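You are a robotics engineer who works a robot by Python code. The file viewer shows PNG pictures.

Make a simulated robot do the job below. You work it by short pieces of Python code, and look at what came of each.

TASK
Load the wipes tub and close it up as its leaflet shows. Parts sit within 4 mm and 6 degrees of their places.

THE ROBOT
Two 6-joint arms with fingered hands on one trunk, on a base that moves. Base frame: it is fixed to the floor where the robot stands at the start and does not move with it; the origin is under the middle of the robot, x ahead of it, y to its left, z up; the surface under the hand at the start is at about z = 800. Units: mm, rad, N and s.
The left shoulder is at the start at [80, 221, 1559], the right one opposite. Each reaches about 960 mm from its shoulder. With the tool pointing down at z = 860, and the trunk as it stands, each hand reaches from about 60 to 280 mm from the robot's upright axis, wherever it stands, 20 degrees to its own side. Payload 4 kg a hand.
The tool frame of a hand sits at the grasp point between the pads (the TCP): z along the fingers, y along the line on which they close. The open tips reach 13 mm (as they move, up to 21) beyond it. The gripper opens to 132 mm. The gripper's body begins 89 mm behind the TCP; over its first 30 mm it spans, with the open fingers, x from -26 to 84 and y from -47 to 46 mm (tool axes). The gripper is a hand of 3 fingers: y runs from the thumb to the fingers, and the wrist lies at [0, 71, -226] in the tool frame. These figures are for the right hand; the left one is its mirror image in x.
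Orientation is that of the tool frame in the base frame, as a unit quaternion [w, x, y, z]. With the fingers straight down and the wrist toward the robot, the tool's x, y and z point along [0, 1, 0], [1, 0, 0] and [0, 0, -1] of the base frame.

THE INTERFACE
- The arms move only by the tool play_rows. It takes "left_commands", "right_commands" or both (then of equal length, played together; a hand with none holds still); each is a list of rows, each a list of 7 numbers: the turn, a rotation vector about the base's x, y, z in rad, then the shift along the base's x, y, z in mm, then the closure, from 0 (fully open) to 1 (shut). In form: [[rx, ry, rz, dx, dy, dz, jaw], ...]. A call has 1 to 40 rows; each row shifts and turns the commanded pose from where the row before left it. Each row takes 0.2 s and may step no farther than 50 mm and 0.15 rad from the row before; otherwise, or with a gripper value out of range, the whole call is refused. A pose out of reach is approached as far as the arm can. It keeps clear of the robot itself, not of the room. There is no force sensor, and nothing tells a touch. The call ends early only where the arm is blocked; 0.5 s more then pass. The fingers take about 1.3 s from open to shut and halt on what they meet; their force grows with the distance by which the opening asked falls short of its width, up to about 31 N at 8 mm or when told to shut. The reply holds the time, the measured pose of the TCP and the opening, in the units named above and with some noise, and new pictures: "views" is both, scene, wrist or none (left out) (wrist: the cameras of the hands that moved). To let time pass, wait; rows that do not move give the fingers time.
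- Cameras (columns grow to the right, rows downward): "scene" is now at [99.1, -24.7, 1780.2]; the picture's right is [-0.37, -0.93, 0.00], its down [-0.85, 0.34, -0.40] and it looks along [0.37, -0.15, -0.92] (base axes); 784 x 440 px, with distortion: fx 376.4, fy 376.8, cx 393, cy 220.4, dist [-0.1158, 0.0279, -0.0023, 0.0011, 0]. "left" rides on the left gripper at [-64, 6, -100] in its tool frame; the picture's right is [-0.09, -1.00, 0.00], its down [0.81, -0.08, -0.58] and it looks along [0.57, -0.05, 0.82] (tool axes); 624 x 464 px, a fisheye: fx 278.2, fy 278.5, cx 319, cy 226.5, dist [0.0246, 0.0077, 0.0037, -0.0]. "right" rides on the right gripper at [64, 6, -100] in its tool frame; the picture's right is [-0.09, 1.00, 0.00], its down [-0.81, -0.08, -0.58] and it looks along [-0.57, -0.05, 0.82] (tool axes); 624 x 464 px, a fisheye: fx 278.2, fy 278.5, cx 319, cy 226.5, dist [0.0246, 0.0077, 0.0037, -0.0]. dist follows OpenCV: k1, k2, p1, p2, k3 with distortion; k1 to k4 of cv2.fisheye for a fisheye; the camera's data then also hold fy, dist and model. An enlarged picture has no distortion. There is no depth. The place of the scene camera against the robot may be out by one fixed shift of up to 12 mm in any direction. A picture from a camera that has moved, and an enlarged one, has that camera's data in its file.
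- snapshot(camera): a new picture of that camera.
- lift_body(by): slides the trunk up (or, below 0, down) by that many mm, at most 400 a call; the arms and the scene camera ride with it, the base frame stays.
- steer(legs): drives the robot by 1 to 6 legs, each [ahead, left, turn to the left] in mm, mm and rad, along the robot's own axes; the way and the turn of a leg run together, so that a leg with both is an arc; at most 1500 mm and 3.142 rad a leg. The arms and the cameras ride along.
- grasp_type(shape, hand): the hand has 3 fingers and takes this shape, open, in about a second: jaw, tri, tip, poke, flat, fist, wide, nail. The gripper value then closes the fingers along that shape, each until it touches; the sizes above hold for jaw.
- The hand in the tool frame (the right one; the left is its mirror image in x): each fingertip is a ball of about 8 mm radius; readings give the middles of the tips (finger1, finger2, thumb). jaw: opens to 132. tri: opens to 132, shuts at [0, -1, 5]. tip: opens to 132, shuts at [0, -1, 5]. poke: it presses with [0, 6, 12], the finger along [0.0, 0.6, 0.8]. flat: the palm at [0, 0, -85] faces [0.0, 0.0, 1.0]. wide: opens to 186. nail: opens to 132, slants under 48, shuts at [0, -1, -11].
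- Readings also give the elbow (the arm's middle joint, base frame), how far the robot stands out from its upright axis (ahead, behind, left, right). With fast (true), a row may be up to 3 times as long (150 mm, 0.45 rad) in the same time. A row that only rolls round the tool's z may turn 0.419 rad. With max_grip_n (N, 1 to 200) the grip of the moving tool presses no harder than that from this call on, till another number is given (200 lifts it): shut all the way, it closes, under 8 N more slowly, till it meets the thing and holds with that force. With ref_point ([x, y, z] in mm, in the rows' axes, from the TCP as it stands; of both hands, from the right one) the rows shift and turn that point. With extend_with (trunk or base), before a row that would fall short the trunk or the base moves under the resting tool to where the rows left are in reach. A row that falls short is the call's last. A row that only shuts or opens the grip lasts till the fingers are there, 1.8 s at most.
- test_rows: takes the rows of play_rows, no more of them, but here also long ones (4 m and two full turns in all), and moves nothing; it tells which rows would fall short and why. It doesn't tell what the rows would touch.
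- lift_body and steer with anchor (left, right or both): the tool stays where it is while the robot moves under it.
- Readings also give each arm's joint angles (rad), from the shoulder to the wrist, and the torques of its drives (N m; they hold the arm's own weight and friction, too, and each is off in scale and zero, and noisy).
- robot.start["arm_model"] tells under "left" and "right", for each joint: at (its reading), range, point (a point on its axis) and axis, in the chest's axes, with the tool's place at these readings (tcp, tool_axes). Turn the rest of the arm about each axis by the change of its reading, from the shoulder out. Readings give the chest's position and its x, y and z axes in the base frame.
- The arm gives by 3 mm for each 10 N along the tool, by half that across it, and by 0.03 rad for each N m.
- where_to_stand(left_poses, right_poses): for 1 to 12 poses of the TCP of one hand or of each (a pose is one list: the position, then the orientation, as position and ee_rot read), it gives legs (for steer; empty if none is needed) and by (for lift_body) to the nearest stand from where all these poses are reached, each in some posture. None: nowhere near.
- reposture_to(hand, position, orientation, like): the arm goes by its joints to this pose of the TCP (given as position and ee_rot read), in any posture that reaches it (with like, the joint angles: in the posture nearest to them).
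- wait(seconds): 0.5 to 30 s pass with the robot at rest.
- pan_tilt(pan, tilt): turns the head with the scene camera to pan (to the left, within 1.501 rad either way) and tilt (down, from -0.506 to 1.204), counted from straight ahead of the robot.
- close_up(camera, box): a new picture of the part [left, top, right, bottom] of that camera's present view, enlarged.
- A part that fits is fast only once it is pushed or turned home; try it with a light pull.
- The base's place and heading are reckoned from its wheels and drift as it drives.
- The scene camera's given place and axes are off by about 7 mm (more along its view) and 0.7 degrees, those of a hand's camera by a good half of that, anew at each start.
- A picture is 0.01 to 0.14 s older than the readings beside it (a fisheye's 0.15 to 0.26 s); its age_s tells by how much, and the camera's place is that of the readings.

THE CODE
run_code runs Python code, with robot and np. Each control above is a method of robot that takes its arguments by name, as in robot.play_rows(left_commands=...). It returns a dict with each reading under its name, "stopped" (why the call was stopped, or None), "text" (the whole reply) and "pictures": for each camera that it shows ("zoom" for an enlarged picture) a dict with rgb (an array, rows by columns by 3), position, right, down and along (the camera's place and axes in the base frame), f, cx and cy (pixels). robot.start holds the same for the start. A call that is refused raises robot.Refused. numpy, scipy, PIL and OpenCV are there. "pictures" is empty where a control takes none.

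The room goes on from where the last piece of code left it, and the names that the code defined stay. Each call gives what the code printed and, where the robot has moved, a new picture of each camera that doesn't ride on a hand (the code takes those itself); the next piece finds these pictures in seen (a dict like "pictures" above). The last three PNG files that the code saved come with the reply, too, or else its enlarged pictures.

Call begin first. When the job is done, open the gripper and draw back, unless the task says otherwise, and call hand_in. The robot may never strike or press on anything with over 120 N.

Request:
begin()

```text
The code runs in /workdir/runs/start0.
clock: 0.0
left_position: [636.7, 246.5, 984.4]
left_ee_rot: [0.0, 0.707, 0.707, 0.0]
left_opening: 131.6
left_shape: jaw
left_fingertips: [[-11.8, 73.9, 4.8], [11.5, 73.6, 4.6], [0.0, -75.6, 3.5]]
left_joint angles: [0.04, 0.822, 0.0, 0.506, -0.028, -2.025, -0.044]
left_joint torques: [0.29, 20.8, 1.26, 5.13, -0.27, -0.34, 0.0]
left_elbow: [382.3, 233.4, 1330.3]
right_position: [600.4, -220.6, 941.3]
right_ee_rot: [-0.001, 0.707, 0.707, 0.0]
right_opening: 131.9
right_shape: jaw
right_fingertips: [[12.7, 74.0, 4.8], [-11.8, 73.7, 4.6], [0.1, -75.5, 4.9]]
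right_joint angles: [0.0, 0.679, 0.0, 0.644, 0.0, -2.019, 0.0]
right_joint torques: [0.0, 26.27, -2.65, 4.96, 0.13, -0.55, 0.33]
right_elbow: [344.5, -219.7, 1291.7]
trunk travel left (down, up): [-812.0, 28.0]
robot x, y, heading: [-2.1, -1.5, 0.001]
stands out: [764.0, 290.0, 295.0, 292.0]
chest position: [5.9, 1.0, 1558.5]
chest axes: [[1.0, 0.0, -0.0037], [0.0, 1.0, -0.0001], [0.0037, 0.0001, 1.0]]
head pan, tilt: [-0.379, 1.157]
at 0 s; pictures: scene
```

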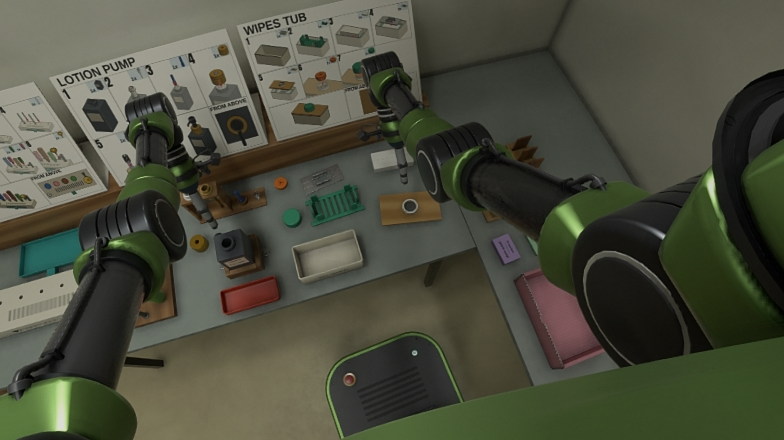

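```python
r=robot.close_up(camera="scene",box=[230,0,430,150])
r=robot.close_up(camera="scene",box=[260,135,460,295])
print(r['text'])
print(robot.start.keys())
print(robot.start['arm_model'])
```

```text
2.72 times; it has an f, cx and cy of its own
dict_keys(['stopped', 'text', 'clock', 'left_position', 'left_ee_rot', 'left_opening', 'left_shape', 'left_fingertips', 'left_joint angles', 'left_joint torques', 'left_elbow', 'right_position', 'right_ee_rot', 'right_opening', 'right_shape', 'right_fingertips', 'right_joint angles', 'right_joint torques', 'right_elbow', 'trunk travel left (down, up)', 'robot x, y, heading', 'stands out', 'chest position', 'chest axes', 'head pan, tilt', 'pictures', 'arm_model'])
{'left': {'at': [0.03997, 0.82222, 0.0, 0.50667, -0.02862, -2.02545, -0.04328], 'range': [[-1.8675, 1.8675], [-1.15192, 2.16421], [0.0, 0.0], [0.03491, 2.56563], [-2.86234, 2.86234], [-2.00713, 2.00713], [-3.00197, 3.00197]], 'point': [[73.8, 220.7, 104.0], [74.2, 220.7, 0.4], [156.8, 224.0, -75.8], [375.4, 232.8, -225.8], [472.7, 236.7, -288.5], [698.5, 245.7, -343.3], [653.8, 245.7, -397.2]], 'axis': [[-0.0037, -0.0001, 1.0], [0.04, -0.9992, 0.0001], [0.0, 0.0, 0.0], [0.04, -0.9992, 0.0001], [-0.971, -0.0389, 0.2358], [0.0333, -0.9991, -0.0277], [0.639, 0.0, 0.7692]], 'slides': [False, False, False, False, False, False, False], 'tcp': [628.9, 245.7, -569.3], 'tool_axes': [[0.0, 1.0, 0.0], [1.0, 0.0, 0.0049], [0.0049, 0.0, -1.0]]}, 'right': {'at': [0.0, 0.67858, 0.0, 0.64438, 0.0, -2.01865, 0.0], 'range': [[-1.8675, 1.8675], [-1.15192, 2.16421], [0.0, 0.0], [0.03491, 2.56563], [-2.86234, 2.86234], [-2.00713, 2.00713], [-3.00197, 3.00197]], 'point': [[73.8, -220.9, 104.0], [74.2, -220.9, 0.4], [145.1, -220.9, -86.9], [340.1, -220.9, -266.7], [437.1, -220.9, -330.0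], [662.8, -220.9, -386.2], [618.1, -220.9, -440.1]], 'axis': [[0.0037, 0.0001, -1.0], [0.0, -1.0, -0.0001], [0.0, 0.0, 0.0], [0.0, -1.0, -0.0001], [0.9704, 0.0, -0.2417], [0.0, -1.0, 0.0], [-0.638, 0.0, -0.77]], 'slides': [False, False, False, False, False, False, False], 'tcp': [593.5, -220.9, -612.2], 'tool_axes': [[0.0001, 1.0, 0.0], [1.0, -0.0001, 0.0062], [0.0062, 0.0, -1.0]]}}
at 0 s; pictures: 002_zoom.png, 003_zoom.png
```

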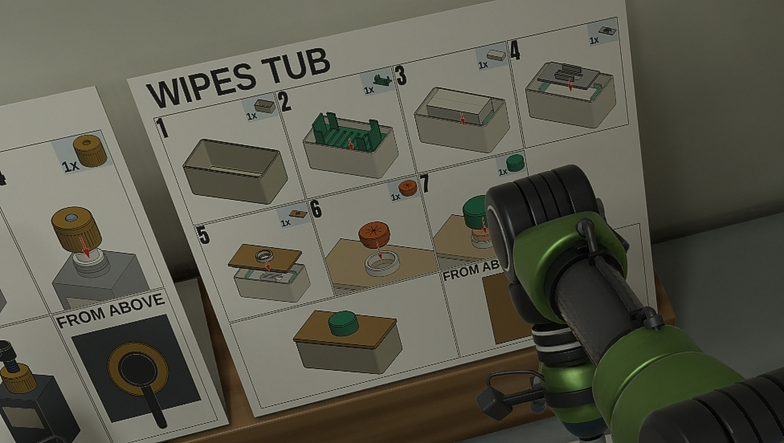

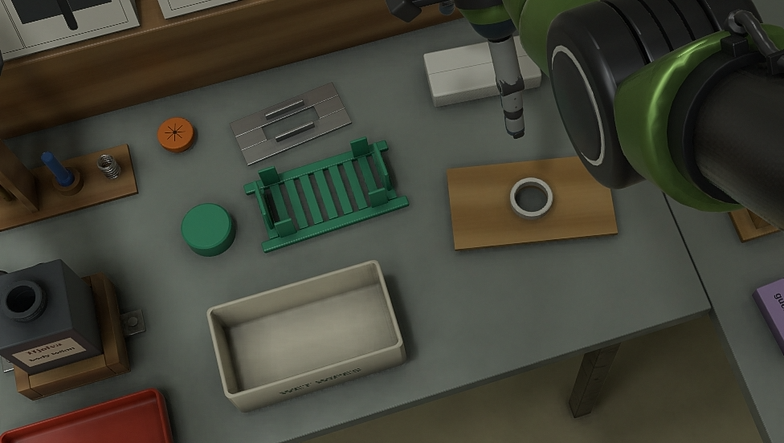

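```python
r=robot.close_up(camera="scene",box=[240,10,340,80])
r=robot.close_up(camera="scene",box=[320,0,420,70])
r=robot.close_up(camera="scene",box=[250,55,380,135])
```

```text
at 0 s; pictures: 004_zoom.png, 005_zoom.png, 006_zoom.png
```

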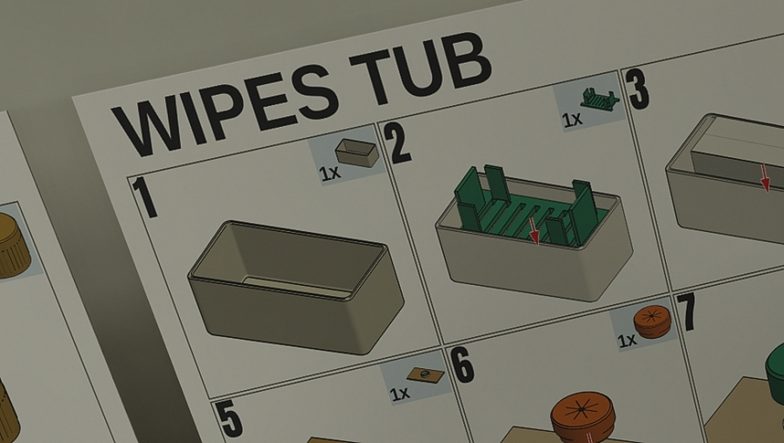

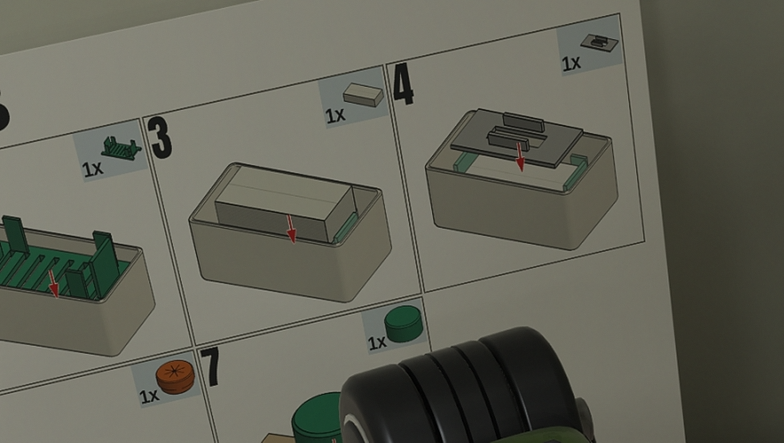

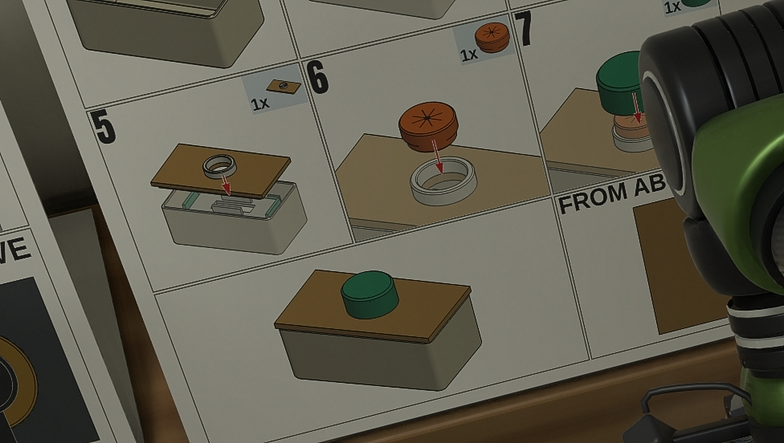

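```python
from PIL import Image
import cv2
def save(p,name): Image.fromarray(p['rgb']).save(name)
for c in ['left','right']:
    r=robot.snapshot(camera=c); save(r['pictures'][c],c+'.png')
    print({k:v for k,v in r['pictures'][c].items() if k!='rgb'})
print({k:v for k,v in robot.start['pictures']['scene'].items() if k!='rgb'})
```

```text
{'position': array([ 642.5,  182.3, 1085. ]), 'right': array([-0.9956, -0.0936,  0.002 ]), 'down': array([-0.0754,  0.8143,  0.5755]), 'along': array([-0.0556,  0.5729, -0.8178]), 'f': 278.2, 'cx': 319.0, 'cy': 226.5, 'fy': 278.5, 'dist': array([ 0.0246,  0.0077,  0.0037, -0.    ]), 'model': 'fisheye', 'age_s': 0.239}
{'position': array([ 607.2, -154.7, 1041.9]), 'right': array([ 9.958e-01, -9.210e-02,  7.000e-04]), 'down': array([-0.0757, -0.8145,  0.5752]), 'along': array([-0.0524, -0.5728, -0.818 ]), 'f': 278.2, 'cx': 319.0, 'cy': 226.5, 'fy': 278.5, 'dist': array([ 0.0246,  0.0077,  0.0037, -0.    ]), 'model': 'fisheye', 'age_s': 0.19}
{'position': array([  99.1,  -24.7, 1780.2]), 'right': array([-0.369 , -0.9294,  0.0014]), 'down': array([-0.8524,  0.3379, -0.3991]), 'along': array([ 0.3704, -0.1485, -0.9169]), 'f': 376.4, 'cx': 393.0, 'cy': 220.4, 'fy': 376.8, 'dist': array([-0.1158,  0.0279, -0.0023,  0.0011,  0.    ]), 'model': 'radial', 'age_s': 0.032}
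at 0 s; pictures: left.png, right.png
```

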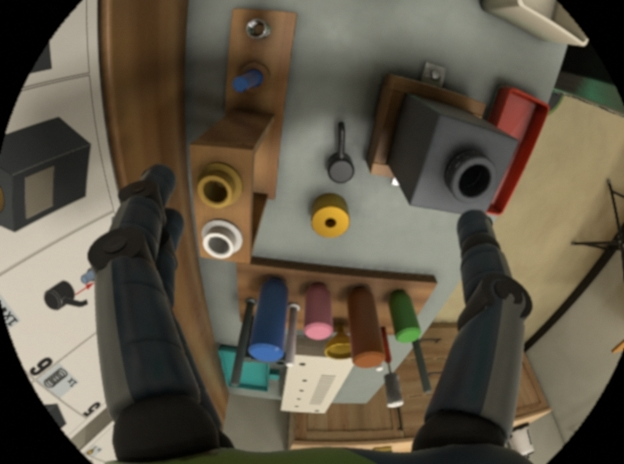

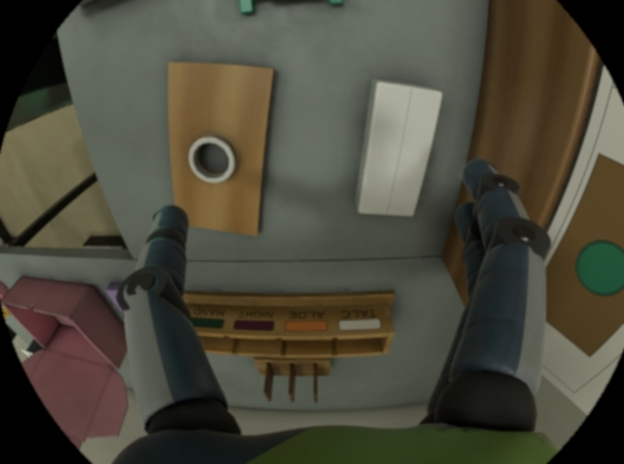

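```python
from scipy.spatial.transform import Rotation as Rot
from PIL import ImageDraw
np.set_printoptions(precision=2,suppress=True,linewidth=150)
def camR(p):
    M=np.array([p['right'],p['down'],p['along']],float).T
    U,S,Vt=np.linalg.svd(M); return U@Vt
def Kof(p): return np.array([[p['f'],0,p['cx']],[0,p.get('fy',p['f']),p['cy']],[0,0,1.]])
def ray(p,uv):
    uv=np.array(uv,float).reshape(-1,1,2); K=Kof(p)
    m=p.get('model',None)
    if m=='fisheye': n=cv2.fisheye.undistortPoints(uv,K,np.array(p['dist'],float)).reshape(-1,2)
    elif m=='radial': n=cv2.undistortPointsIter(uv,K,np.array(p['dist'],float),None,None,(3,50,1e-9)).reshape(-1,2)
    else: n=(uv.reshape(-1,2)-[p['cx'],p['cy']])/[K[0,0],K[1,1]]
    d=np.c_[n,np.ones(len(n))]@camR(p).T
    return d/np.linalg.norm(d,axis=1)[:,None]
def onz(p,uv,z):
    d=ray(p,uv); o=np.array(p['position'],float)
    return o+d*((z-o[2])/d[:,2])[:,None]
def proj(p,X):
    X=np.array(X,float).reshape(-1,3); c=(X-p['position'])@camR(p); K=Kof(p); m=p.get('model',None)
    if m=='fisheye': return cv2.fisheye.projectPoints(c.reshape(-1,1,3),np.zeros(3),np.zeros(3),K,np.array(p['dist'],float))[0].reshape(-1,2)
    if m=='radial': return cv2.projectPoints(c,np.zeros(3),np.zeros(3),K,np.array(p['dist'],float))[0].reshape(-1,2)
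    return c[:,:2]/c[:,2:]*[K[0,0],K[1,1]]+[p['cx'],p['cy']]
def tri(obs):
    A=np.zeros((3,3));b=np.zeros(3);L=[]
    for p,uv in obs:
        d=ray(p,uv)[0];M=np.eye(3)-np.outer(d,d);A+=M;b+=M@p['position'];L.append((M,p['position']))
    X=np.linalg.solve(A,b); return X,[round(float(np.linalg.norm(M@(X-o))),2) for M,o in L]
S0=robot.start['pictures']['scene']
z1=robot.close_up(camera="scene",box=[260,135,460,295])['pictures']['zoom']
print({k:v for k,v in z1.items() if k!='rgb'})
for n,uv,z in [('tubrim',[(208,309),(377,261),(404,344),(231,398)],865),('rack',[(246,190),(386,146),(409,205),(265,251)],808),('lid',[(448,168),(617,233),(455,249)],810),('plate',[(231,122),(334,83),(352,122),(249,165)],803),('wipes',[(425,53),(430,77)],830),('cap',[(208,226)],825),('valve',[(175,132)],815)]:
    print(n,onz(z1,uv,z))
R0=robot.snapshot(camera='right')['pictures']['right']
print(onz(R0,[(168,61),(274,68),(259,235)],810))
print(onz(R0,[(376,80),(442,91),(413,215),(359,213)],830))
print(tri([(R0,(168,61)),(z1,(455,249))]),tri([(R0,(274,68)),(z1,(448,168))]),tri([(R0,(442,91)),(z1,(425,53))]))
```

```text
{'position': array([  99.1,  -24.7, 1780.2]), 'right': array([-0.37, -0.93,  0.  ]), 'down': array([-0.85,  0.34, -0.4 ]), 'along': array([ 0.37, -0.15, -0.92]), 'f': 1022.3, 'cx': 484.6, 'cy': 236.1, 'age_s': 0.032}
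tubrim [[495.37  98.27 865.  ]
 [482.76 -66.6  865.  ]
 [394.48 -62.43 865.  ]
 [404.32 101.86 865.  ]]
rack [[ 634.26   32.82  808.  ]
 [ 629.53 -122.4   808.  ]
 [ 554.27 -121.43  808.  ]
 [ 559.67   34.38  808.  ]]
lid [[ 579.01 -174.76  810.  ]
 [ 443.74 -310.69  810.  ]
 [ 488.82 -148.14  810.  ]]
plate [[722.91  24.98 803.  ]
 [728.77 -95.56 803.  ]
 [674.11 -98.21 803.  ]
 [664.63  21.67 803.  ]]
wipes [[ 711.14 -198.68  830.  ]
 [ 680.19 -193.01  830.  ]]
cap [[599.74  79.51 825.  ]]
valve [[725.53  83.83 815.  ]]
[[ 481.97 -136.78  810.  ]
 [ 571.05 -161.73  810.  ]
 [ 528.19 -322.14  810.  ]]
[[ 647.29 -176.41  830.  ]
 [ 699.84 -184.78  830.  ]
 [ 682.61 -298.13  830.  ]
 [ 631.12 -291.55  830.  ]]
(array([ 485.97, -142.21,  819.47]), [4.82, 4.82]) (array([ 572.33, -166.81,  825.3 ]), [5.64, 5.64]) (array([ 670.99, -181.36,  893.74]), [5.7, 5.7])
at 0 s; pictures: 009_zoom.png
```

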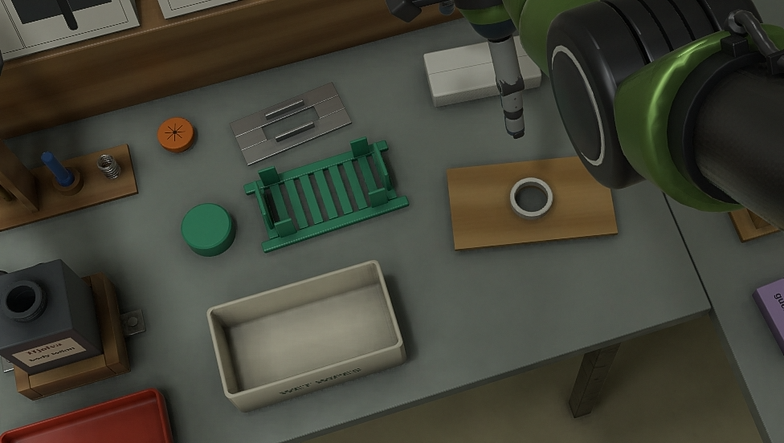

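```python
from scipy.optimize import least_squares
AM=robot.start['arm_model']
ST=dict(robot.start)
def q2R(q): return Rot.from_quat([q[1],q[2],q[3],q[0]]).as_matrix()
def R2q(R): x,y,z,w=Rot.from_matrix(R).as_quat(); return [float(w),float(x),float(y),float(z)]
def fk(h,q,chest=None,axes=None,pts=False):
    m=AM[h]; T=np.eye(4); P=[]
    for i in range(7):
        a=np.array(m['axis'][i]);p=np.array(m['point'][i])
        P.append((T@np.r_[p,1])[:3])
        if np.linalg.norm(a)<.5: continue
        R=Rot.from_rotvec(a/np.linalg.norm(a)*(q[i]-m['at'][i])).as_matrix()
        Ti=np.eye(4);Ti[:3,:3]=R;Ti[:3,3]=p-R@p;T=T@Ti
    pos=(T@np.r_[m['tcp'],1])[:3];R=T[:3,:3]@np.array(m['tool_axes']).T
    c=np.array(ST['chest position'] if chest is None else chest);A=np.array(ST['chest axes'] if axes is None else axes).T
    if pts: return [c+A@p for p in P]
    return c+A@pos,A@R
def ik(h,pos,R,q0=None,chest=None,n=1):
    m=AM[h];idx=[0,1,3,4,5,6];lo=np.array([m['range'][i][0] for i in idx]);hi=np.array([m['range'][i][1] for i in idx])
    def full(x): q=np.zeros(7);q[idx]=x;return q
    def f(x):
        p,Rr=fk(h,full(x),chest);return np.r_[p-pos,300*Rot.from_matrix(Rr@R.T).as_rotvec()]
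    out=[];rng=np.random.default_rng(0)
    for k in range(n):
        x0=np.array(ST[h+'_joint angles'] if q0 is None else q0)[idx] if k==0 else rng.uniform(lo,hi)
        s=least_squares(f,np.clip(x0,lo+1e-3,hi-1e-3),bounds=(lo,hi),max_nfev=60)
        e=np.linalg.norm(s.fun)
        if n==1: return full(s.x),e
        if e<1 and not any(np.abs(full(s.x)-o).max()<.05 for o in out): out.append(full(s.x))
    return out
def Rdown(yaw):  # yaw: direction of the tool's y in the base frame, degrees
    a=np.radians(yaw);y=np.array([np.cos(a),np.sin(a),0]);z=np.array([0,0,-1.]);return np.array([np.cross(y,z),y,z]).T
print(Rdown(0),fk('right',ST['right_joint angles']))
for h in ['right','left']:
  for pos in [(445,18,830),(695,-40,810),(670,-240,815)]:
    for yaw in [0,90,180,-90]:
        print(h,pos,yaw,ik(h,np.array(pos),Rdown(yaw),n=4,chest=[5.9,1,1400]))
```

```text
[[-0.  1.  0.]
 [ 1.  0.  0.]
 [ 0.  0. -1.]] (array([ 597.18, -219.96,  944.27]), array([[ 0.,  1.,  0.],
       [ 1., -0., -0.],
       [-0.,  0., -1.]]))
right (445, 18, 830) 0 []
right (445, 18, 830) 90 []
right (445, 18, 830) 180 [array([-0.68, -0.01,  0.  ,  1.78,  2.7 ,  1.23,  0.71])]
right (445, 18, 830) -90 [array([-0.43,  0.05,  0.  ,  1.71,  0.63, -1.45,  2.02])]
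right (695, -40, 810) 0 []
right (695, -40, 810) 90 []
right (695, -40, 810) 180 [array([-0.32,  0.58,  0.  ,  0.9 ,  2.86,  0.82,  0.44])]
right (695, -40, 810) -90 []
right (670, -240, 815) 0 []
right (670, -240, 815) 90 [array([-0.09,  0.66,  0.  ,  0.77, -0.7 , -1.52, -1.42])]
right (670, -240, 815) 180 []
right (670, -240, 815) -90 [array([ 0.15,  0.68,  0.  ,  0.73,  0.69, -1.55,  1.35])]
left (445, 18, 830) 0 []
left (445, 18, 830) 90 [array([-0.35,  0.02,  0.  ,  1.75,  0.65, -1.5 ,  1.96])]
left (445, 18, 830) 180 [array([-0.61, -0.06,  0.  ,  1.84, -0.4 , -1.2 , -2.5 ]), array([-0.61, -0.06,  0.  ,  1.84,  2.74,  1.2 ,  0.64])]
left (445, 18, 830) -90 []
left (695, -40, 810) 0 []
left (695, -40, 810) 90 []
left (695, -40, 810) 180 [array([-0.45,  0.73,  0.  ,  0.63, -0.42, -0.75, -2.47]), array([-0.45,  0.73,  0.  ,  0.63,  2.72,  0.75,  0.67])]
left (695, -40, 810) -90 []
left (670, -240, 815) 0 []
left (670, -240, 815) 90 []
left (670, -240, 815) 180 []
left (670, -240, 815) -90 []
at 0 s; pictures: none, as the robot has not moved
```

```python
JAW={'left':0.,'right':0.}
def upd(r):
    for k,v in r.items():
        if k not in('pictures','text'): ST[k]=v
    if r.get('stopped'): print('STOPPED:',r['stopped'])
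    return r
def pose(h): return np.array(ST[h+'_position'],float),q2R(ST[h+'_ee_rot'])
CMD={h:pose(h) for h in ['left','right']}
def mkrows(p0,R0,p1,R1,j0,j1,step=30,astep=0.12):
    dp=np.array(p1,float)-p0;rv=Rot.from_matrix(R1@R0.T).as_rotvec()
    n=max(1,int(np.ceil(max(np.linalg.norm(dp)/step,np.linalg.norm(rv)/astep))))
    return [[*map(float,rv/n),*map(float,dp/n),float(j0+(j1-j0)*(i+1)/n)] for i in range(n)]
def yawof(R): return np.degrees(np.arctan2(R[1,1],R[0,1]))
def show(h):
    p,R=pose(h);print(h,'pos',p,'yaw %.1f'%yawof(R),'z-axis',np.round(R[:,2],3).tolist(),'open',ST[h+'_opening'],'q',ST[h+'_joint angles'],'chestz',ST['chest position'][2],'t',ST['clock'])
def pathrows(h,wps,step=30,astep=.12,jaw=None):
    p,R=CMD[h];rows=[];j=JAW[h] if jaw is None else jaw
    for p1,R1 in wps:
        p1=p if p1 is None else np.array(p1,float);R1=R if R1 is None else R1
        rows+=mkrows(p,R,p1,R1,j,j,step,astep);p,R=p1,R1
    return rows,(p,R),j
def test(h,wps,**k):
    rows,_,_=pathrows(h,wps,step=200,astep=.4)
    print(robot.test_rows(**{h+'_commands':rows})['text'])
def go(h,wps,step=30,astep=.12,jaw=None,quiet=False,**kw):
    rows,end,j=pathrows(h,wps,step,astep,jaw)
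    for i in range(0,len(rows),40):
        r=upd(robot.play_rows(**{h+'_commands':rows[i:i+40]},**kw))
        if r.get('stopped'):
            print(r['text']);CMD[h]=pose(h);JAW[h]=j;return r
    CMD[h]=end;JAW[h]=j
    if not quiet: show(h)
    return r
test('left',[((600,280,1060),Rdown(-45)),((450,350,1150),Rdown(-90))])
test('right',[((570,-220,980),Rdown(45)),((520,-200,1000),Rdown(90)),((520,-50,1000),Rdown(120)),((560,-50,1000),Rdown(180))])
```

```text
left hand would fall short: row 1, 2, 3, 4 (row 1: joint 5 at its end (1 is at the shoulder); short by 45.0 mm and 0.384 rad; another posture of the arm reaches the last pose; with extend_with the robot looks for a place from which the rows are in reach)
left fingertips at the last pose, as now bent (base frame): [[435.0, 275.0, 1147.0], [459.0, 275.0, 1147.0], [447.0, 424.0, 1148.0]]
right hand would fall short: row 1, 2, 3, 4, 5, 6, 7 (row 1: joint 5 at its end (1 is at the shoulder); short by 24.0 mm and 0.367 rad; another posture of the arm reaches the last pose; with extend_with the robot looks for a place from which the rows are in reach)
right fingertips at the last pose, as now bent (base frame): [[484.0, -62.0, 998.0], [484.0, -38.0, 998.0], [633.0, -50.0, 999.0]]
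at 0 s; pictures: scene
```

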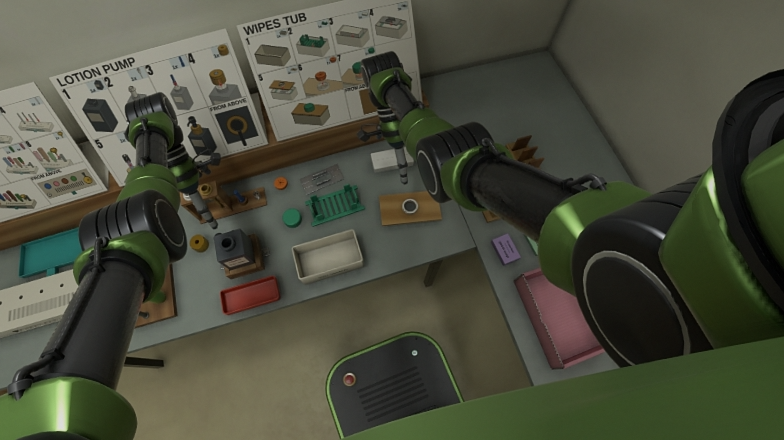

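```python
def jpath(h,q1,n=10):
    q0=np.array(ST[h+'_joint angles']);p0,R0_=fk(h,q0);pc,Rc=CMD[h]
    W=[]
    for t in np.linspace(0,1,n+1)[1:]:
        p,R=fk(h,q0+(np.array(q1)-q0)*t);W.append((p+(pc-p0),R))
    return W
for h,pos,yaw in [('left',(520,330,1100),-120),('right',(520,-150,1000),110)]:
    sol=ik(h,np.array(pos),Rdown(yaw),n=8);print(h,sol)
    q0=np.array(ST[h+'_joint angles'])
    q1=min(sol,key=lambda q:np.abs(q-q0).sum())
    W=jpath(h,q1)
    for p,R in W: print(p,round(yawof(R)),R[:,2])
    test(h,W); globals()['W_'+h]=W
```

```text
left [array([ 0.12,  0.14,  0.  ,  1.94, -0.54, -1.61, -2.36]), array([0.12, 0.14, 0.  , 1.94, 2.6 , 1.61, 0.78])]
[652.46 242.8  982.94] -11 [ 0.1  -0.09 -0.99]
[661.14 240.11 986.37] -22 [ 0.17 -0.18 -0.97]
[662.53 239.22 993.34] -34 [ 0.2  -0.25 -0.95]
[ 656.94  240.92 1002.71] -48 [ 0.21 -0.31 -0.93]
[ 645.05  245.92 1013.72] -62 [ 0.19 -0.34 -0.92]
[ 627.84  254.76 1026.05] -75 [ 0.15 -0.34 -0.93]
[ 606.34  267.76 1039.88] -88 [ 0.11 -0.3  -0.95]
[ 581.48  284.93 1055.82] -100 [ 0.07 -0.23 -0.97]
[ 553.98  305.94 1074.79] -110 [ 0.03 -0.13 -0.99]
[ 524.26  330.06 1097.88] -120 [ 0.  0. -1.]
every row is in reach
left fingertips at the last pose, as now bent (base frame): [[474.0, 271.0, 1095.0], [495.0, 259.0, 1095.0], [559.0, 394.0, 1096.0]]
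right [array([-0.32,  0.15,  0.  ,  1.62, -0.71, -1.71, -1.73]), array([-0.32,  0.15,  0.  ,  1.62,  2.44,  1.71,  1.42])]
[ 607.08 -205.04  937.97] 11 [ 0.07  0.04 -1.  ]
[ 609.77 -189.69  937.21] 21 [ 0.11  0.09 -0.99]
[ 608.47 -175.29  938.62] 33 [ 0.14  0.13 -0.98]
[ 603.39 -162.59  941.85] 44 [ 0.14  0.17 -0.98]
[ 594.94 -152.26  946.69] 56 [ 0.13  0.19 -0.97]
[ 583.67 -144.88  953.05] 67 [ 0.11  0.19 -0.98]
[ 570.21 -140.87  961.02] 79 [ 0.08  0.17 -0.98]
[ 555.25 -140.49  970.78] 90 [ 0.05  0.14 -0.99]
[ 539.41 -143.79  982.65] 100 [ 0.02  0.08 -1.  ]
[ 523.22 -150.64  997.03] 110 [-0. -0. -1.]
every row is in reach
right fingertips at the last pose, as now bent (base frame): [[485.0, -85.0, 995.0], [507.0, -77.0, 995.0], [547.0, -221.0, 996.0]]
at 0 s; pictures: scene
```

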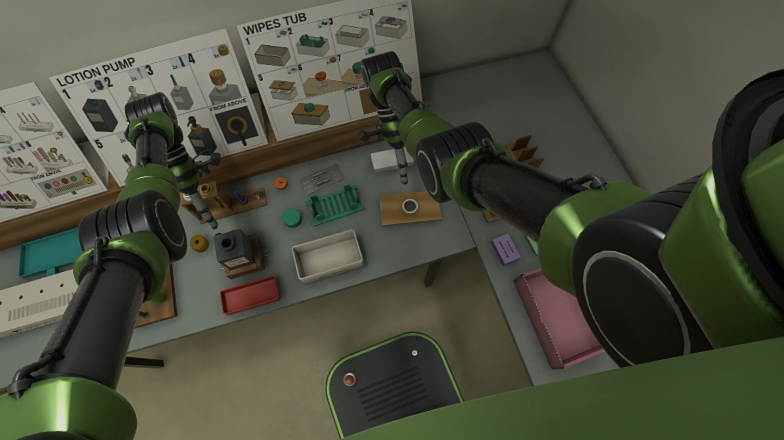

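```python
L0=robot.snapshot(camera='left')['pictures']['left']
z2=robot.close_up(camera="scene",box=[100,140,300,320])['pictures']['zoom']
print(tri([(L0,(471,174)),(S0,(227,242))]), tri([(L0,(330,222)),(S0,(198,243))]), tri([(L0,(218,186)),(S0,(204,187))]))
```

```text
(array([537.47, 238.14, 932.7 ]), [0.11, 0.11]) (array([614.21, 347.  , 838.14]), [1.11, 1.11]) (array([691.43, 253.59, 959.05]), [3.88, 3.88])
at 0 s; pictures: 018_zoom.png
```

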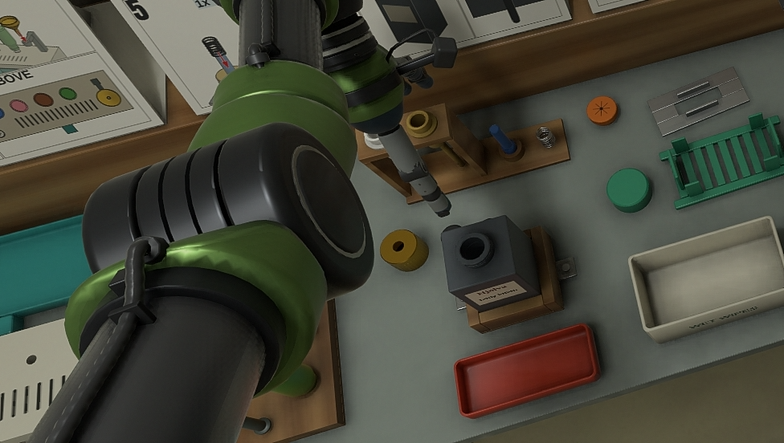

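```python
Rt=Rot.from_rotvec([0,-0.35,0]).as_matrix()@Rdown(0)
print(Rt[:,2])
wp=[((640,246,1060),Rt)]
print(ik('left',np.array(wp[0][0]),Rt))
test('left',wp)
```

```text
[ 0.34  0.   -0.94]
(array([ 0.05,  0.48,  0.  ,  1.26, -0.02, -2.01, -0.05]), np.float64(43.90051934659882))
left hand would fall short: row 1 (row 1: joint 5 at its end (1 is at the shoulder); short by 75.0 mm and 0.332 rad; no clear posture reaches the last pose from here; it does with the base 0.0 mm ahead and 300.0 to the left; it does with the tool turned by [0.0, -0.262, 0.0] rad about the base axes; with extend_with the robot looks for a place from which the rows are in reach)
left fingertips at the last pose, as now bent (base frame): [[708.0, 233.0, 1083.0], [708.0, 257.0, 1083.0], [568.0, 245.0, 1033.0]]
at 0 s; pictures: scene
```

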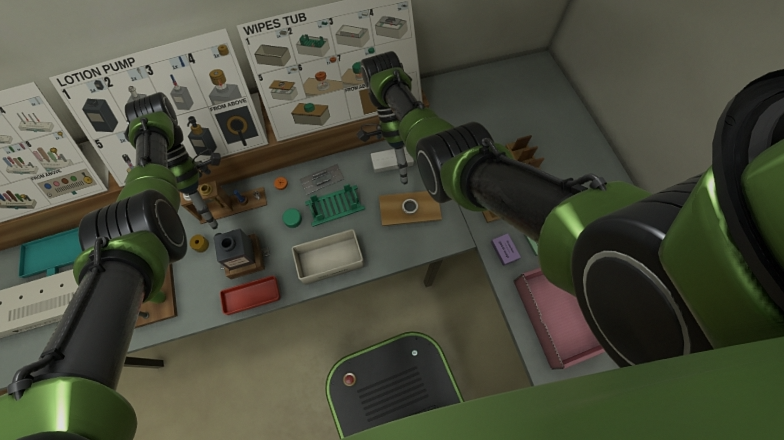

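```python
def jpath(h,qs,n=10):
    q0=np.array(ST[h+'_joint angles']);p0,R0_=fk(h,q0);pc,Rc=CMD[h]
    W=[]
    for q1 in qs:
        q1=np.array(q1,float);m=max(2,int(np.ceil(np.abs(q1-q0).max()/.2)))
        for t in np.linspace(0,1,m+1)[1:]:
            p,R=fk(h,q0+(q1-q0)*t);W.append((p+(pc-p0),R))
        q0=q1
    return W
def ext(W):
    for p,R in W:
        T=np.array([[0,82,13],[0,-84,13]])@R.T+p
        print(p,round(yawof(R)),R[:,2],T.round(0).tolist())
W=jpath('left',[[0.05,0.5,0,1.25,-0.03,-1.98,-0.05],[0.12,0.14,0,1.94,-0.54,-1.61,-2.36]])
ext(W);test('left',W);W_left=W
```

```text
[654.86 248.64 988.95] 0 [ 0.12  0.   -0.99] [[738.0, 249.0, 986.0], [573.0, 249.0, 966.0]]
[668.09 250.65 999.23] 0 [ 0.23  0.01 -0.97] [[751.0, 251.0, 1006.0], [589.0, 251.0, 967.0]]
[ 676.06  252.48 1015.02] 0 [ 0.34  0.01 -0.94] [[758.0, 253.0, 1031.0], [602.0, 253.0, 974.0]]
[ 678.53  254.07 1036.06] 0 [ 0.45  0.02 -0.89] [[758.0, 254.0, 1061.0], [609.0, 254.0, 987.0]]
[ 679.75  250.36 1041.41] -11 [ 0.49 -0.06 -0.87] [[756.0, 237.0, 1070.0], [614.0, 263.0, 989.0]]
[ 677.37  247.13 1046.95] -22 [ 0.51 -0.13 -0.85] [[749.0, 220.0, 1079.0], [617.0, 272.0, 992.0]]
[ 671.54  244.91 1052.3 ] -33 [ 0.5  -0.2  -0.84] [[736.0, 204.0, 1085.0], [619.0, 281.0, 996.0]]
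[ 662.5   244.21 1057.19] -45 [ 0.48 -0.26 -0.84] [[718.0, 192.0, 1090.0], [618.0, 291.0, 1002.0]]
[ 650.62  245.51 1061.51] -56 [ 0.45 -0.3  -0.84] [[696.0, 183.0, 1092.0], [616.0, 302.0, 1008.0]]
[ 636.31  249.23 1065.32] -67 [ 0.39 -0.32 -0.86] [[669.0, 178.0, 1092.0], [613.0, 314.0, 1015.0]]
[ 620.03  255.69 1068.85] -78 [ 0.33 -0.32 -0.89] [[641.0, 178.0, 1090.0], [608.0, 327.0, 1024.0]]
[ 602.25  265.11 1072.45] -87 [ 0.27 -0.3  -0.91] [[610.0, 184.0, 1087.0], [601.0, 340.0, 1033.0]]
[ 583.4   277.55 1076.62] -96 [ 0.2  -0.26 -0.94] [[578.0, 195.0, 1084.0], [594.0, 355.0, 1044.0]]
[ 563.87  292.91 1081.92] -104 [ 0.13 -0.19 -0.97] [[546.0, 212.0, 1082.0], [585.0, 371.0, 1056.0]]
[ 543.99  310.93 1088.97] -112 [ 0.06 -0.11 -0.99] [[514.0, 234.0, 1082.0], [576.0, 387.0, 1070.0]]
[ 524.04  331.19 1098.36] -120 [ 0. -0. -1.] [[484.0, 260.0, 1086.0], [566.0, 404.0, 1085.0]]
every row is in reach
left fingertips at the last pose, as now bent (base frame): [[474.0, 272.0, 1096.0], [495.0, 260.0, 1096.0], [558.0, 396.0, 1097.0]]
at 0 s; pictures: scene
```

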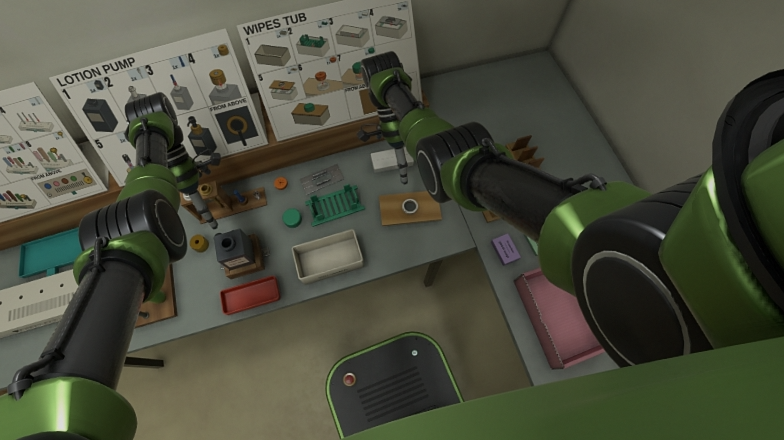

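```python
go('left',W_left,step=35,astep=.14)
W=jpath('right',[[-0.32,0.15,0,1.62,-0.71,-1.71,-1.73]])
go('right',W,step=35,astep=.14)
def snap(c,name=None):
    p=robot.snapshot(camera=c)['pictures'][c]
    if name: save(p,name)
    return p
R1=snap('right','r1.png')
z=robot.close_up(camera="scene",box=[320,40,440,135])['pictures']['zoom'];save(z,'z.png')
```

```text
left pos [ 521.7  329.9 1101.1] yaw -119.4 z-axis [-0.001, -0.002, -1.0] open 131.6 q [0.117, 0.136, 0.0, 1.951, -0.545, -1.614, -2.361] chestz 1559.6 t 7.2
right pos [ 519.2 -151.   998.8] yaw 110.1 z-axis [-0.003, -0.005, -1.0] open 131.9 q [-0.319, 0.145, 0.0, 1.63, -0.709, -1.709, -1.73] chestz 1558.7 t 11.9
at 12 s; pictures: scene, r1.png, z.png
```

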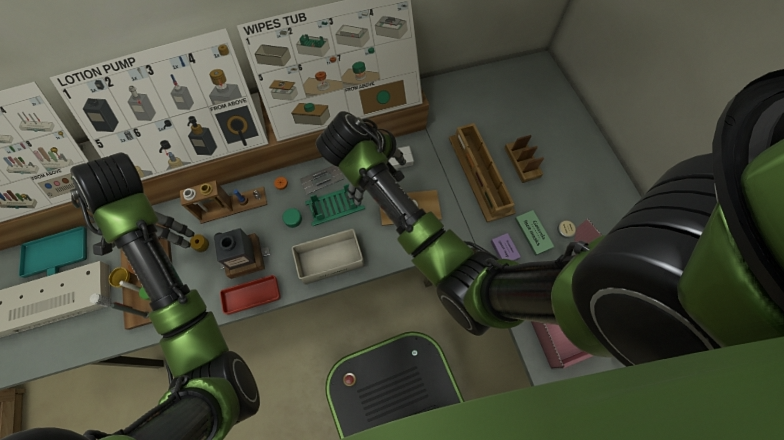

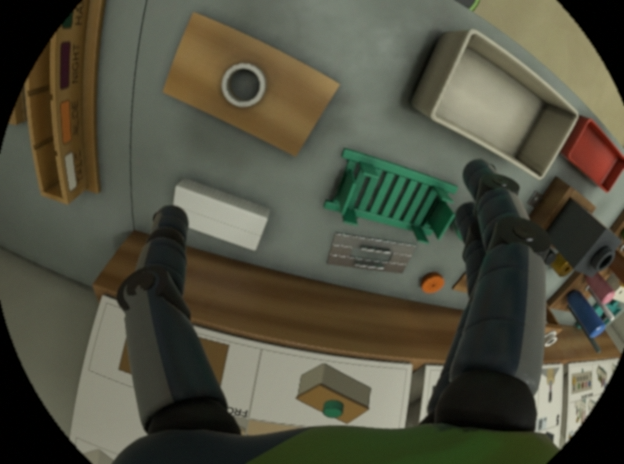

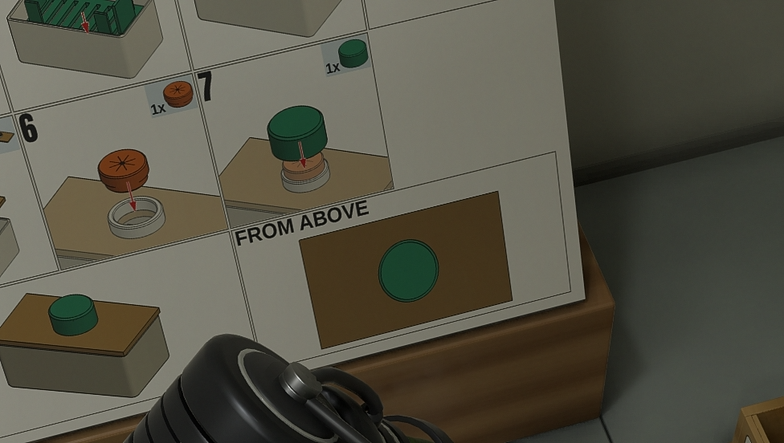

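```python
qn=[-0.3,0.3,0,1.4,-0.5,-1.2,-2.3]
for cz in [1450,1400,1350,1300]:
    print('chest',cz)
    for n,pos,yaw in [('tub',(445,18,820),178),('tubhi',(445,18,960),178),('tub90',(445,18,830),88),('rack',(595,-45,820),178),('rack90',(595,-45,820),88),('plate',(697,-37,805),180),('wipes',(665,-240,812),172),('wipes90',(665,-240,812),82),('lid',(510,-230,815),150),('valve',(725,84,808),175),('cap',(600,80,812),175)]:
        q,e=ik('right',np.array(pos),Rdown(yaw),q0=qn,chest=[5.9,1,cz]);print('  ',n,q,round(e,1))
    print('  left',ik('left',np.array([520,330,1100]),Rdown(-150),chest=[5.9,1,cz]))
```

```text
chest 1450
   tub [-0.69 -0.    0.    1.6  -0.5  -1.09 -2.3 ] 0.0
   tubhi [-0.69  0.04  0.    1.96 -0.44 -1.45 -2.49] 0.0
   tub90 [-0.7   0.27  0.    1.28 -0.55 -2.   -0.96] 0.0
   rack [-0.38  0.27  0.    1.25 -0.34 -0.9  -2.6 ] 0.0
   rack90 [-0.44  0.63  0.    0.68 -0.61 -1.66 -1.04] 0.0
   plate [-0.32  0.69  0.    0.51 -0.39 -0.57 -2.56] 0.0
   wipes [ 0.02  0.4   0.    1.04 -0.11 -0.75 -2.97] 0.0
   wipes90 [-0.08  0.86  0.    0.21 -0.7  -1.32 -1.08] 3.8
   lid [-0.07 -0.03  0.    1.61 -0.43 -1.02 -2.43] 0.0
   valve [-0.49  0.88  0.    0.21 -0.72 -0.53 -2.03] 47.5
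   cap [-0.6   0.51  0.    0.87 -0.55 -0.88 -2.21] 0.0
  left (array([ 0.19,  0.25,  0.  ,  2.16, -0.22, -1.74, -2.92]), np.float64(4.1518518044562316e-13))
chest 1400
   tub [-0.69 -0.    0.    1.74 -0.47 -1.22 -2.38] 0.0
   tubhi [-0.69  0.09  0.    2.06 -0.44 -1.59 -2.56] 0.0
   tub90 [-0.68  0.25  0.    1.41 -0.58 -2.01 -1.04] 32.2
   rack [-0.38  0.26  0.    1.41 -0.3  -1.04 -2.66] 0.0
   rack90 [-0.44  0.57  0.    0.94 -0.63 -1.82 -1.15] 0.0
   plate [-0.32  0.59  0.    0.85 -0.29 -0.8  -2.68] 0.0
   wipes [ 0.02  0.37  0.    1.23 -0.1  -0.91 -2.99] 0.0
   wipes90 [-0.08  0.68  0.    0.71 -0.68 -1.58 -1.29] 0.0
   lid [-0.07 -0.03  0.    1.76 -0.4  -1.15 -2.49] 0.0
   valve [-0.49  0.95  0.    0.21 -0.64 -0.61 -2.13] 24.2
   cap [-0.6   0.47  0.    1.08 -0.49 -1.03 -2.31] 0.0
  left (array([ 0.19,  0.35,  0.  ,  2.2 , -0.22, -1.88, -2.95]), np.float64(1.0336165886568384e-12))
chest 1350
   tub [-0.69  0.01  0.    1.87 -0.45 -1.35 -2.44] 0.0
   tubhi [-0.69  0.16  0.    2.13 -0.44 -1.72 -2.62] 0.0
   tub90 [-0.66  0.22  0.    1.54 -0.61 -2.01 -1.14] 63.9
   rack [-0.38  0.27  0.    1.54 -0.28 -1.18 -2.7 ] 0.0
   rack90 [-0.44  0.55  0.    1.12 -0.66 -1.95 -1.25] 0.0
   plate [-0.32  0.56  0.    1.05 -0.25 -0.96 -2.74] 0.0
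   wipes [ 0.02  0.37  0.    1.38 -0.09 -1.05 -3.  ] 0.8
   wipes90 [-0.08  0.64  0.    0.94 -0.69 -1.72 -1.4 ] 0.0
   lid [-0.07 -0.02  0.    1.89 -0.38 -1.29 -2.55] 0.0
   valve [-0.5   1.02  0.    0.21 -0.58 -0.7  -2.21] 3.9
   cap [-0.6   0.46  0.    1.24 -0.46 -1.17 -2.39] 0.0
  left (array([ 0.19,  0.47,  0.  ,  2.23, -0.24, -2.01, -2.98]), np.float64(1.9294429190448987))
chest 1300
   tub [-0.69  0.05  0.    1.98 -0.44 -1.48 -2.51] 0.0
   tubhi [-0.69  0.26  0.    2.19 -0.46 -1.85 -2.69] 0.0
   tub90 [-0.64  0.19  0.    1.68 -0.65 -2.01 -1.23] 93.5
   rack [-0.38  0.3   0.    1.65 -0.27 -1.31 -2.74] 0.0
   rack90 [-0.44  0.56  0.    1.22 -0.69 -2.01 -1.35] 14.1
   plate [-0.32  0.56  0.    1.19 -0.23 -1.1  -2.78] 0.0
   wipes [ 0.01  0.39  0.    1.49 -0.09 -1.19 -3.  ] 3.8
   wipes90 [-0.08  0.63  0.    1.09 -0.71 -1.84 -1.5 ] 0.0
   lid [-0.07  0.02  0.    2.   -0.37 -1.42 -2.61] 0.0
   valve [-0.5   0.88  0.    0.63 -0.45 -0.95 -2.4 ] 0.0
   cap [-0.6   0.47  0.    1.37 -0.44 -1.29 -2.45] 0.0
  left (array([ 0.18,  0.53,  0.  ,  2.23, -0.25, -2.01, -3.  ]), np.float64(33.158434098295494))
at 12 s; pictures: none, as the robot has not moved
```

```python
W=jpath('left',[[0.3,0.5,0,2.3,-0.45,-1.95,-2.4]])
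ext(W);test('left',W)
```

```text
[ 555.51  362.96 1231.55] -113 [ 0.22 -0.03 -0.98] [[527.0, 287.0, 1214.0], [591.0, 440.0, 1223.0]]
[ 548.25  388.89 1355.83] -108 [ 0.42 -0.04 -0.91] [[529.0, 311.0, 1336.0], [579.0, 468.0, 1353.0]]
every row is in reach
left fingertips at the last pose, as now bent (base frame): [[515.0, 321.0, 1341.0], [535.0, 314.0, 1351.0], [569.0, 459.0, 1363.0]]
at 12 s; pictures: scene
```

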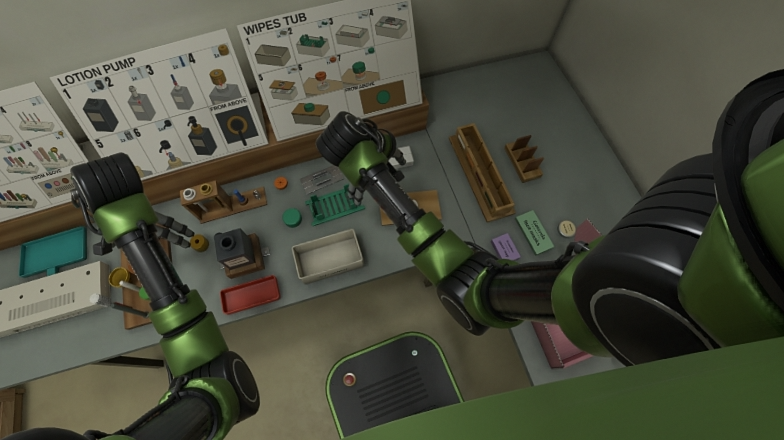

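```python
go('left',W,step=45,astep=.14)
go('right',[((500,-150,1030),Rdown(150)),((480,-100,1090),Rdown(178))],step=40,astep=.14)
r=upd(robot.lift_body(by=-140));print(r['text'])
for h in CMD: CMD[h]=pose(h)
V={}
V['a']=snap('right','r1.png')
```

```text
left pos [ 545.   388.8 1359.6] yaw -107.5 z-axis [0.423, -0.04, -0.905] open 131.6 q [0.305, 0.497, 0.0, 2.306, -0.445, -1.953, -2.396] chestz 1558.7 t 14.0
right pos [ 478.8 -100.4 1092.6] yaw 178.1 z-axis [0.0, 0.0, -1.0] open 131.9 q [-0.36, -0.019, 0.0, 2.103, -0.251, -1.426, -2.796] chestz 1558.7 t 16.3
clock: 18.5
left_position: [545.9, 389.0, 1220.8]
left_ee_rot: [-0.015, 0.963, -0.159, 0.216]
left_opening: 131.6
left_shape: jaw
left_fingertips: [[-11.8, 73.9, 4.8], [11.5, 73.6, 4.6], [0.0, -75.6, 3.5]]
left_joint angles: [0.304, 0.501, 0.0, 2.304, -0.447, -1.953, -2.396]
left_joint torques: [0.65, 13.62, 1.44, 3.24, -0.31, 0.64, 0.02]
left_elbow: [282.6, 284.7, 1109.7]
right_position: [477.8, -101.1, 952.8]
right_ee_rot: [0.0, -0.695, 0.719, 0.001]
right_opening: 131.9
right_shape: jaw
right_fingertips: [[12.7, 74.0, 4.8], [-11.8, 73.7, 4.6], [0.1, -75.5, 4.9]]
right_joint angles: [-0.358, -0.019, 0.0, 2.105, -0.248, -1.428, -2.798]
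right_joint torques: [-0.21, 12.39, -2.59, 6.09, -0.17, 0.35, 0.35]
right_elbow: [107.9, -211.3, 1045.8]
trunk travel left (down, up): [-672.0, 168.0]
robot x, y, heading: [-2.1, -1.5, 0.001]
stands out: [583.0, 290.0, 473.0, 312.0]
chest position: [3.8, 0.4, 1420.2]
chest axes: [[1.0, 0.0, -0.0025], [0.0, 1.0, -0.0007], [0.0025, 0.0007, 1.0]]
head pan, tilt: [-0.379, 1.157]
at 18 s; pictures: scene, r1.png
```

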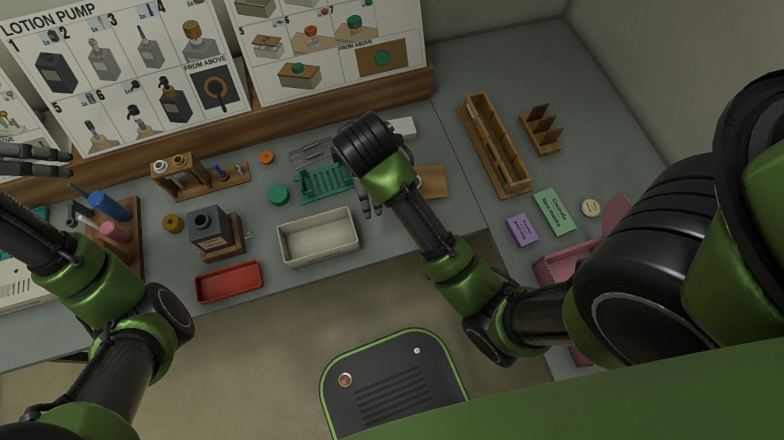

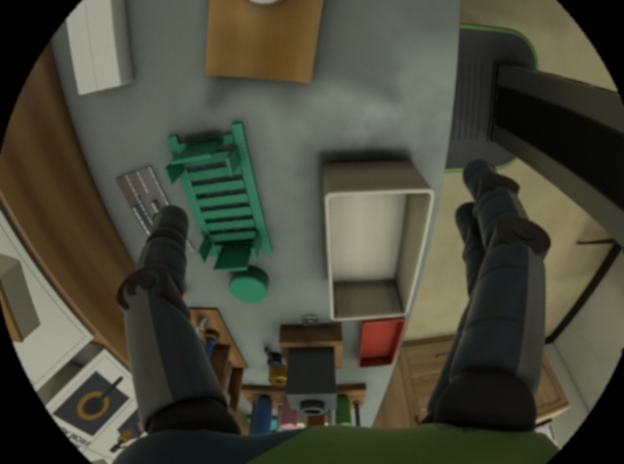

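```python
LAST={}
def zoomat(cam,X,half=None,name=None,mm=100):
    p=snap(cam);uv=proj(p,X)[0]
    H,Wd=p['rgb'].shape[:2]
    if half is None: half=p['f']*mm/np.linalg.norm(np.array(X)-p['position'])
    hw=half*Wd/H if cam!='scene' else half*Wd/H;hh=half
    hw=min(hw,Wd/2-1);hh=min(hh,H/2-1)
    cx=np.clip(uv[0],hw,Wd-hw);cy=np.clip(uv[1],hh,H-hh)
    r=robot.close_up(camera=cam,box=[int(cx-hw),int(cy-hh),int(cx+hw),int(cy+hh)]);z=r['pictures']['zoom']
    z['cam']=cam;z['tool']=pose(cam) if cam!='scene' else None
    z['base']={k:v for k,v in p.items() if k!='rgb'}
    if name: V[name]=z;save(z,name+'.png')
    return z
z=zoomat('right',(445,18,840),name='tubA',mm=95);print({k:v for k,v in z.items() if k!='rgb'},z['rgb'].shape)
z=zoomat('right',(595,-45,820),name='rackA',mm=95)
```

```text
{'position': array([ 472. , -163.6, 1052.2]), 'right': array([-0.99,  0.13,  0.  ]), 'down': array([0.1 , 0.81, 0.58]), 'along': array([ 0.07,  0.57, -0.82]), 'f': 581.2, 'cx': 176.4, 'cy': 255.0, 'age_s': 0.189, 'cam': 'right', 'tool': (array([ 477.8, -101.1,  952.8]), array([[-0.03, -1.  , -0.  ],
       [-1.  ,  0.03,  0.  ],
       [-0.  ,  0.  , -1.  ]])), 'base': {'position': array([ 472. , -163.6, 1052.2]), 'right': array([-0.99,  0.13,  0.  ]), 'down': array([0.1 , 0.81, 0.58]), 'along': array([ 0.07,  0.57, -0.82]), 'f': 278.2, 'cx': 319.0, 'cy': 226.5, 'fy': 278.5, 'dist': array([ 0.02,  0.01,  0.  , -0.  ]), 'model': 'fisheye', 'age_s': 0.189}} (624, 624, 3)
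at 18 s; pictures: tubA.png, rackA.png
```

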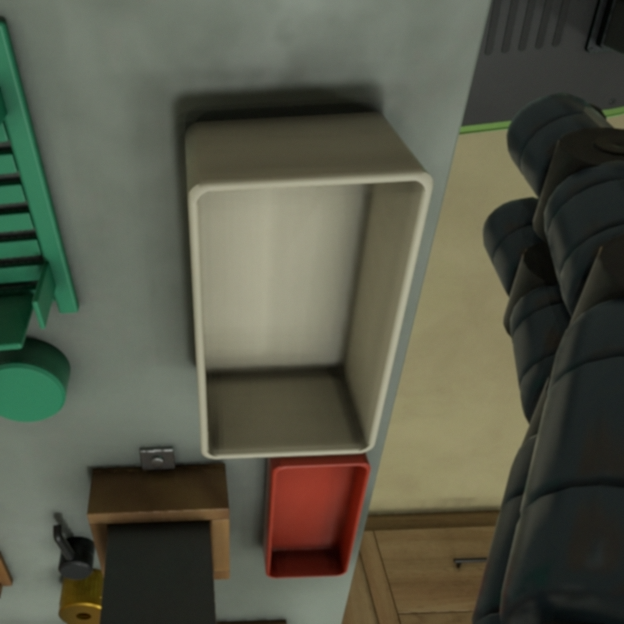

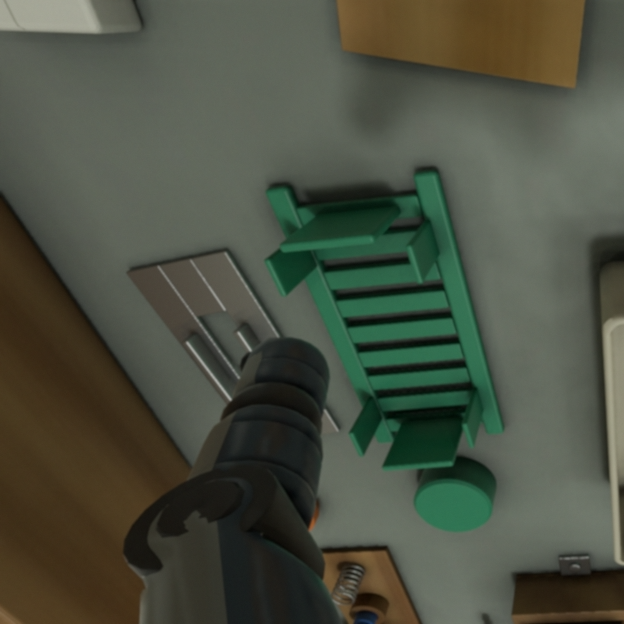

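```python
def zoomat(cam,X,half=None,name=None,mm=100):
    p=snap(cam);uv=proj(p,X)[0]
    H,Wd=p['rgb'].shape[:2]
    if half is None: half=p['f']*mm/np.linalg.norm(np.array(X)-p['position'])
    hw=half*Wd/H if cam=='scene' else half;hh=half
    hw=min(hw,Wd/2-1);hh=min(hh,H/2-1)
    cx=np.clip(uv[0],hw,Wd-hw);cy=np.clip(uv[1],hh,H-hh)
    r=robot.close_up(camera=cam,box=[int(cx-hw),int(cy-hh),int(cx+hw),int(cy+hh)]);z=r['pictures']['zoom']
    z['cam']=cam;z['tool']=pose(cam) if cam!='scene' else None
    z['base']=p
    if name: V[name]=z;save(z,name+'.png')
    return z
go('right',[((445,20,960),Rdown(178))]);upd(robot.wait(seconds=.5))
zoomat('right',(445,18,850),name='tubB',mm=110)
go('right',[((595,-45,930),Rdown(178))]);upd(robot.wait(seconds=.5))
zoomat('right',(595,-45,820),name='rackB',mm=95)
zoomat('right',(445,18,840),name='tubC',mm=110)
```

```text
right pos [446.6  21.2 958.6] yaw 178.1 z-axis [0.001, -0.001, -1.0] open 131.9 q [-0.693, 0.073, 0.0, 2.018, -0.445, -1.532, -2.525] chestz 1418.4 t 20.0
right pos [595.6 -44.7 929.2] yaw 178.1 z-axis [0.0, 0.0, -1.0] open 131.9 q [-0.384, 0.288, 0.0, 1.644, -0.276, -1.286, -2.735] chestz 1418.4 t 22.3
at 23 s; pictures: scene, tubB.png, rackB.png, tubC.png
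```

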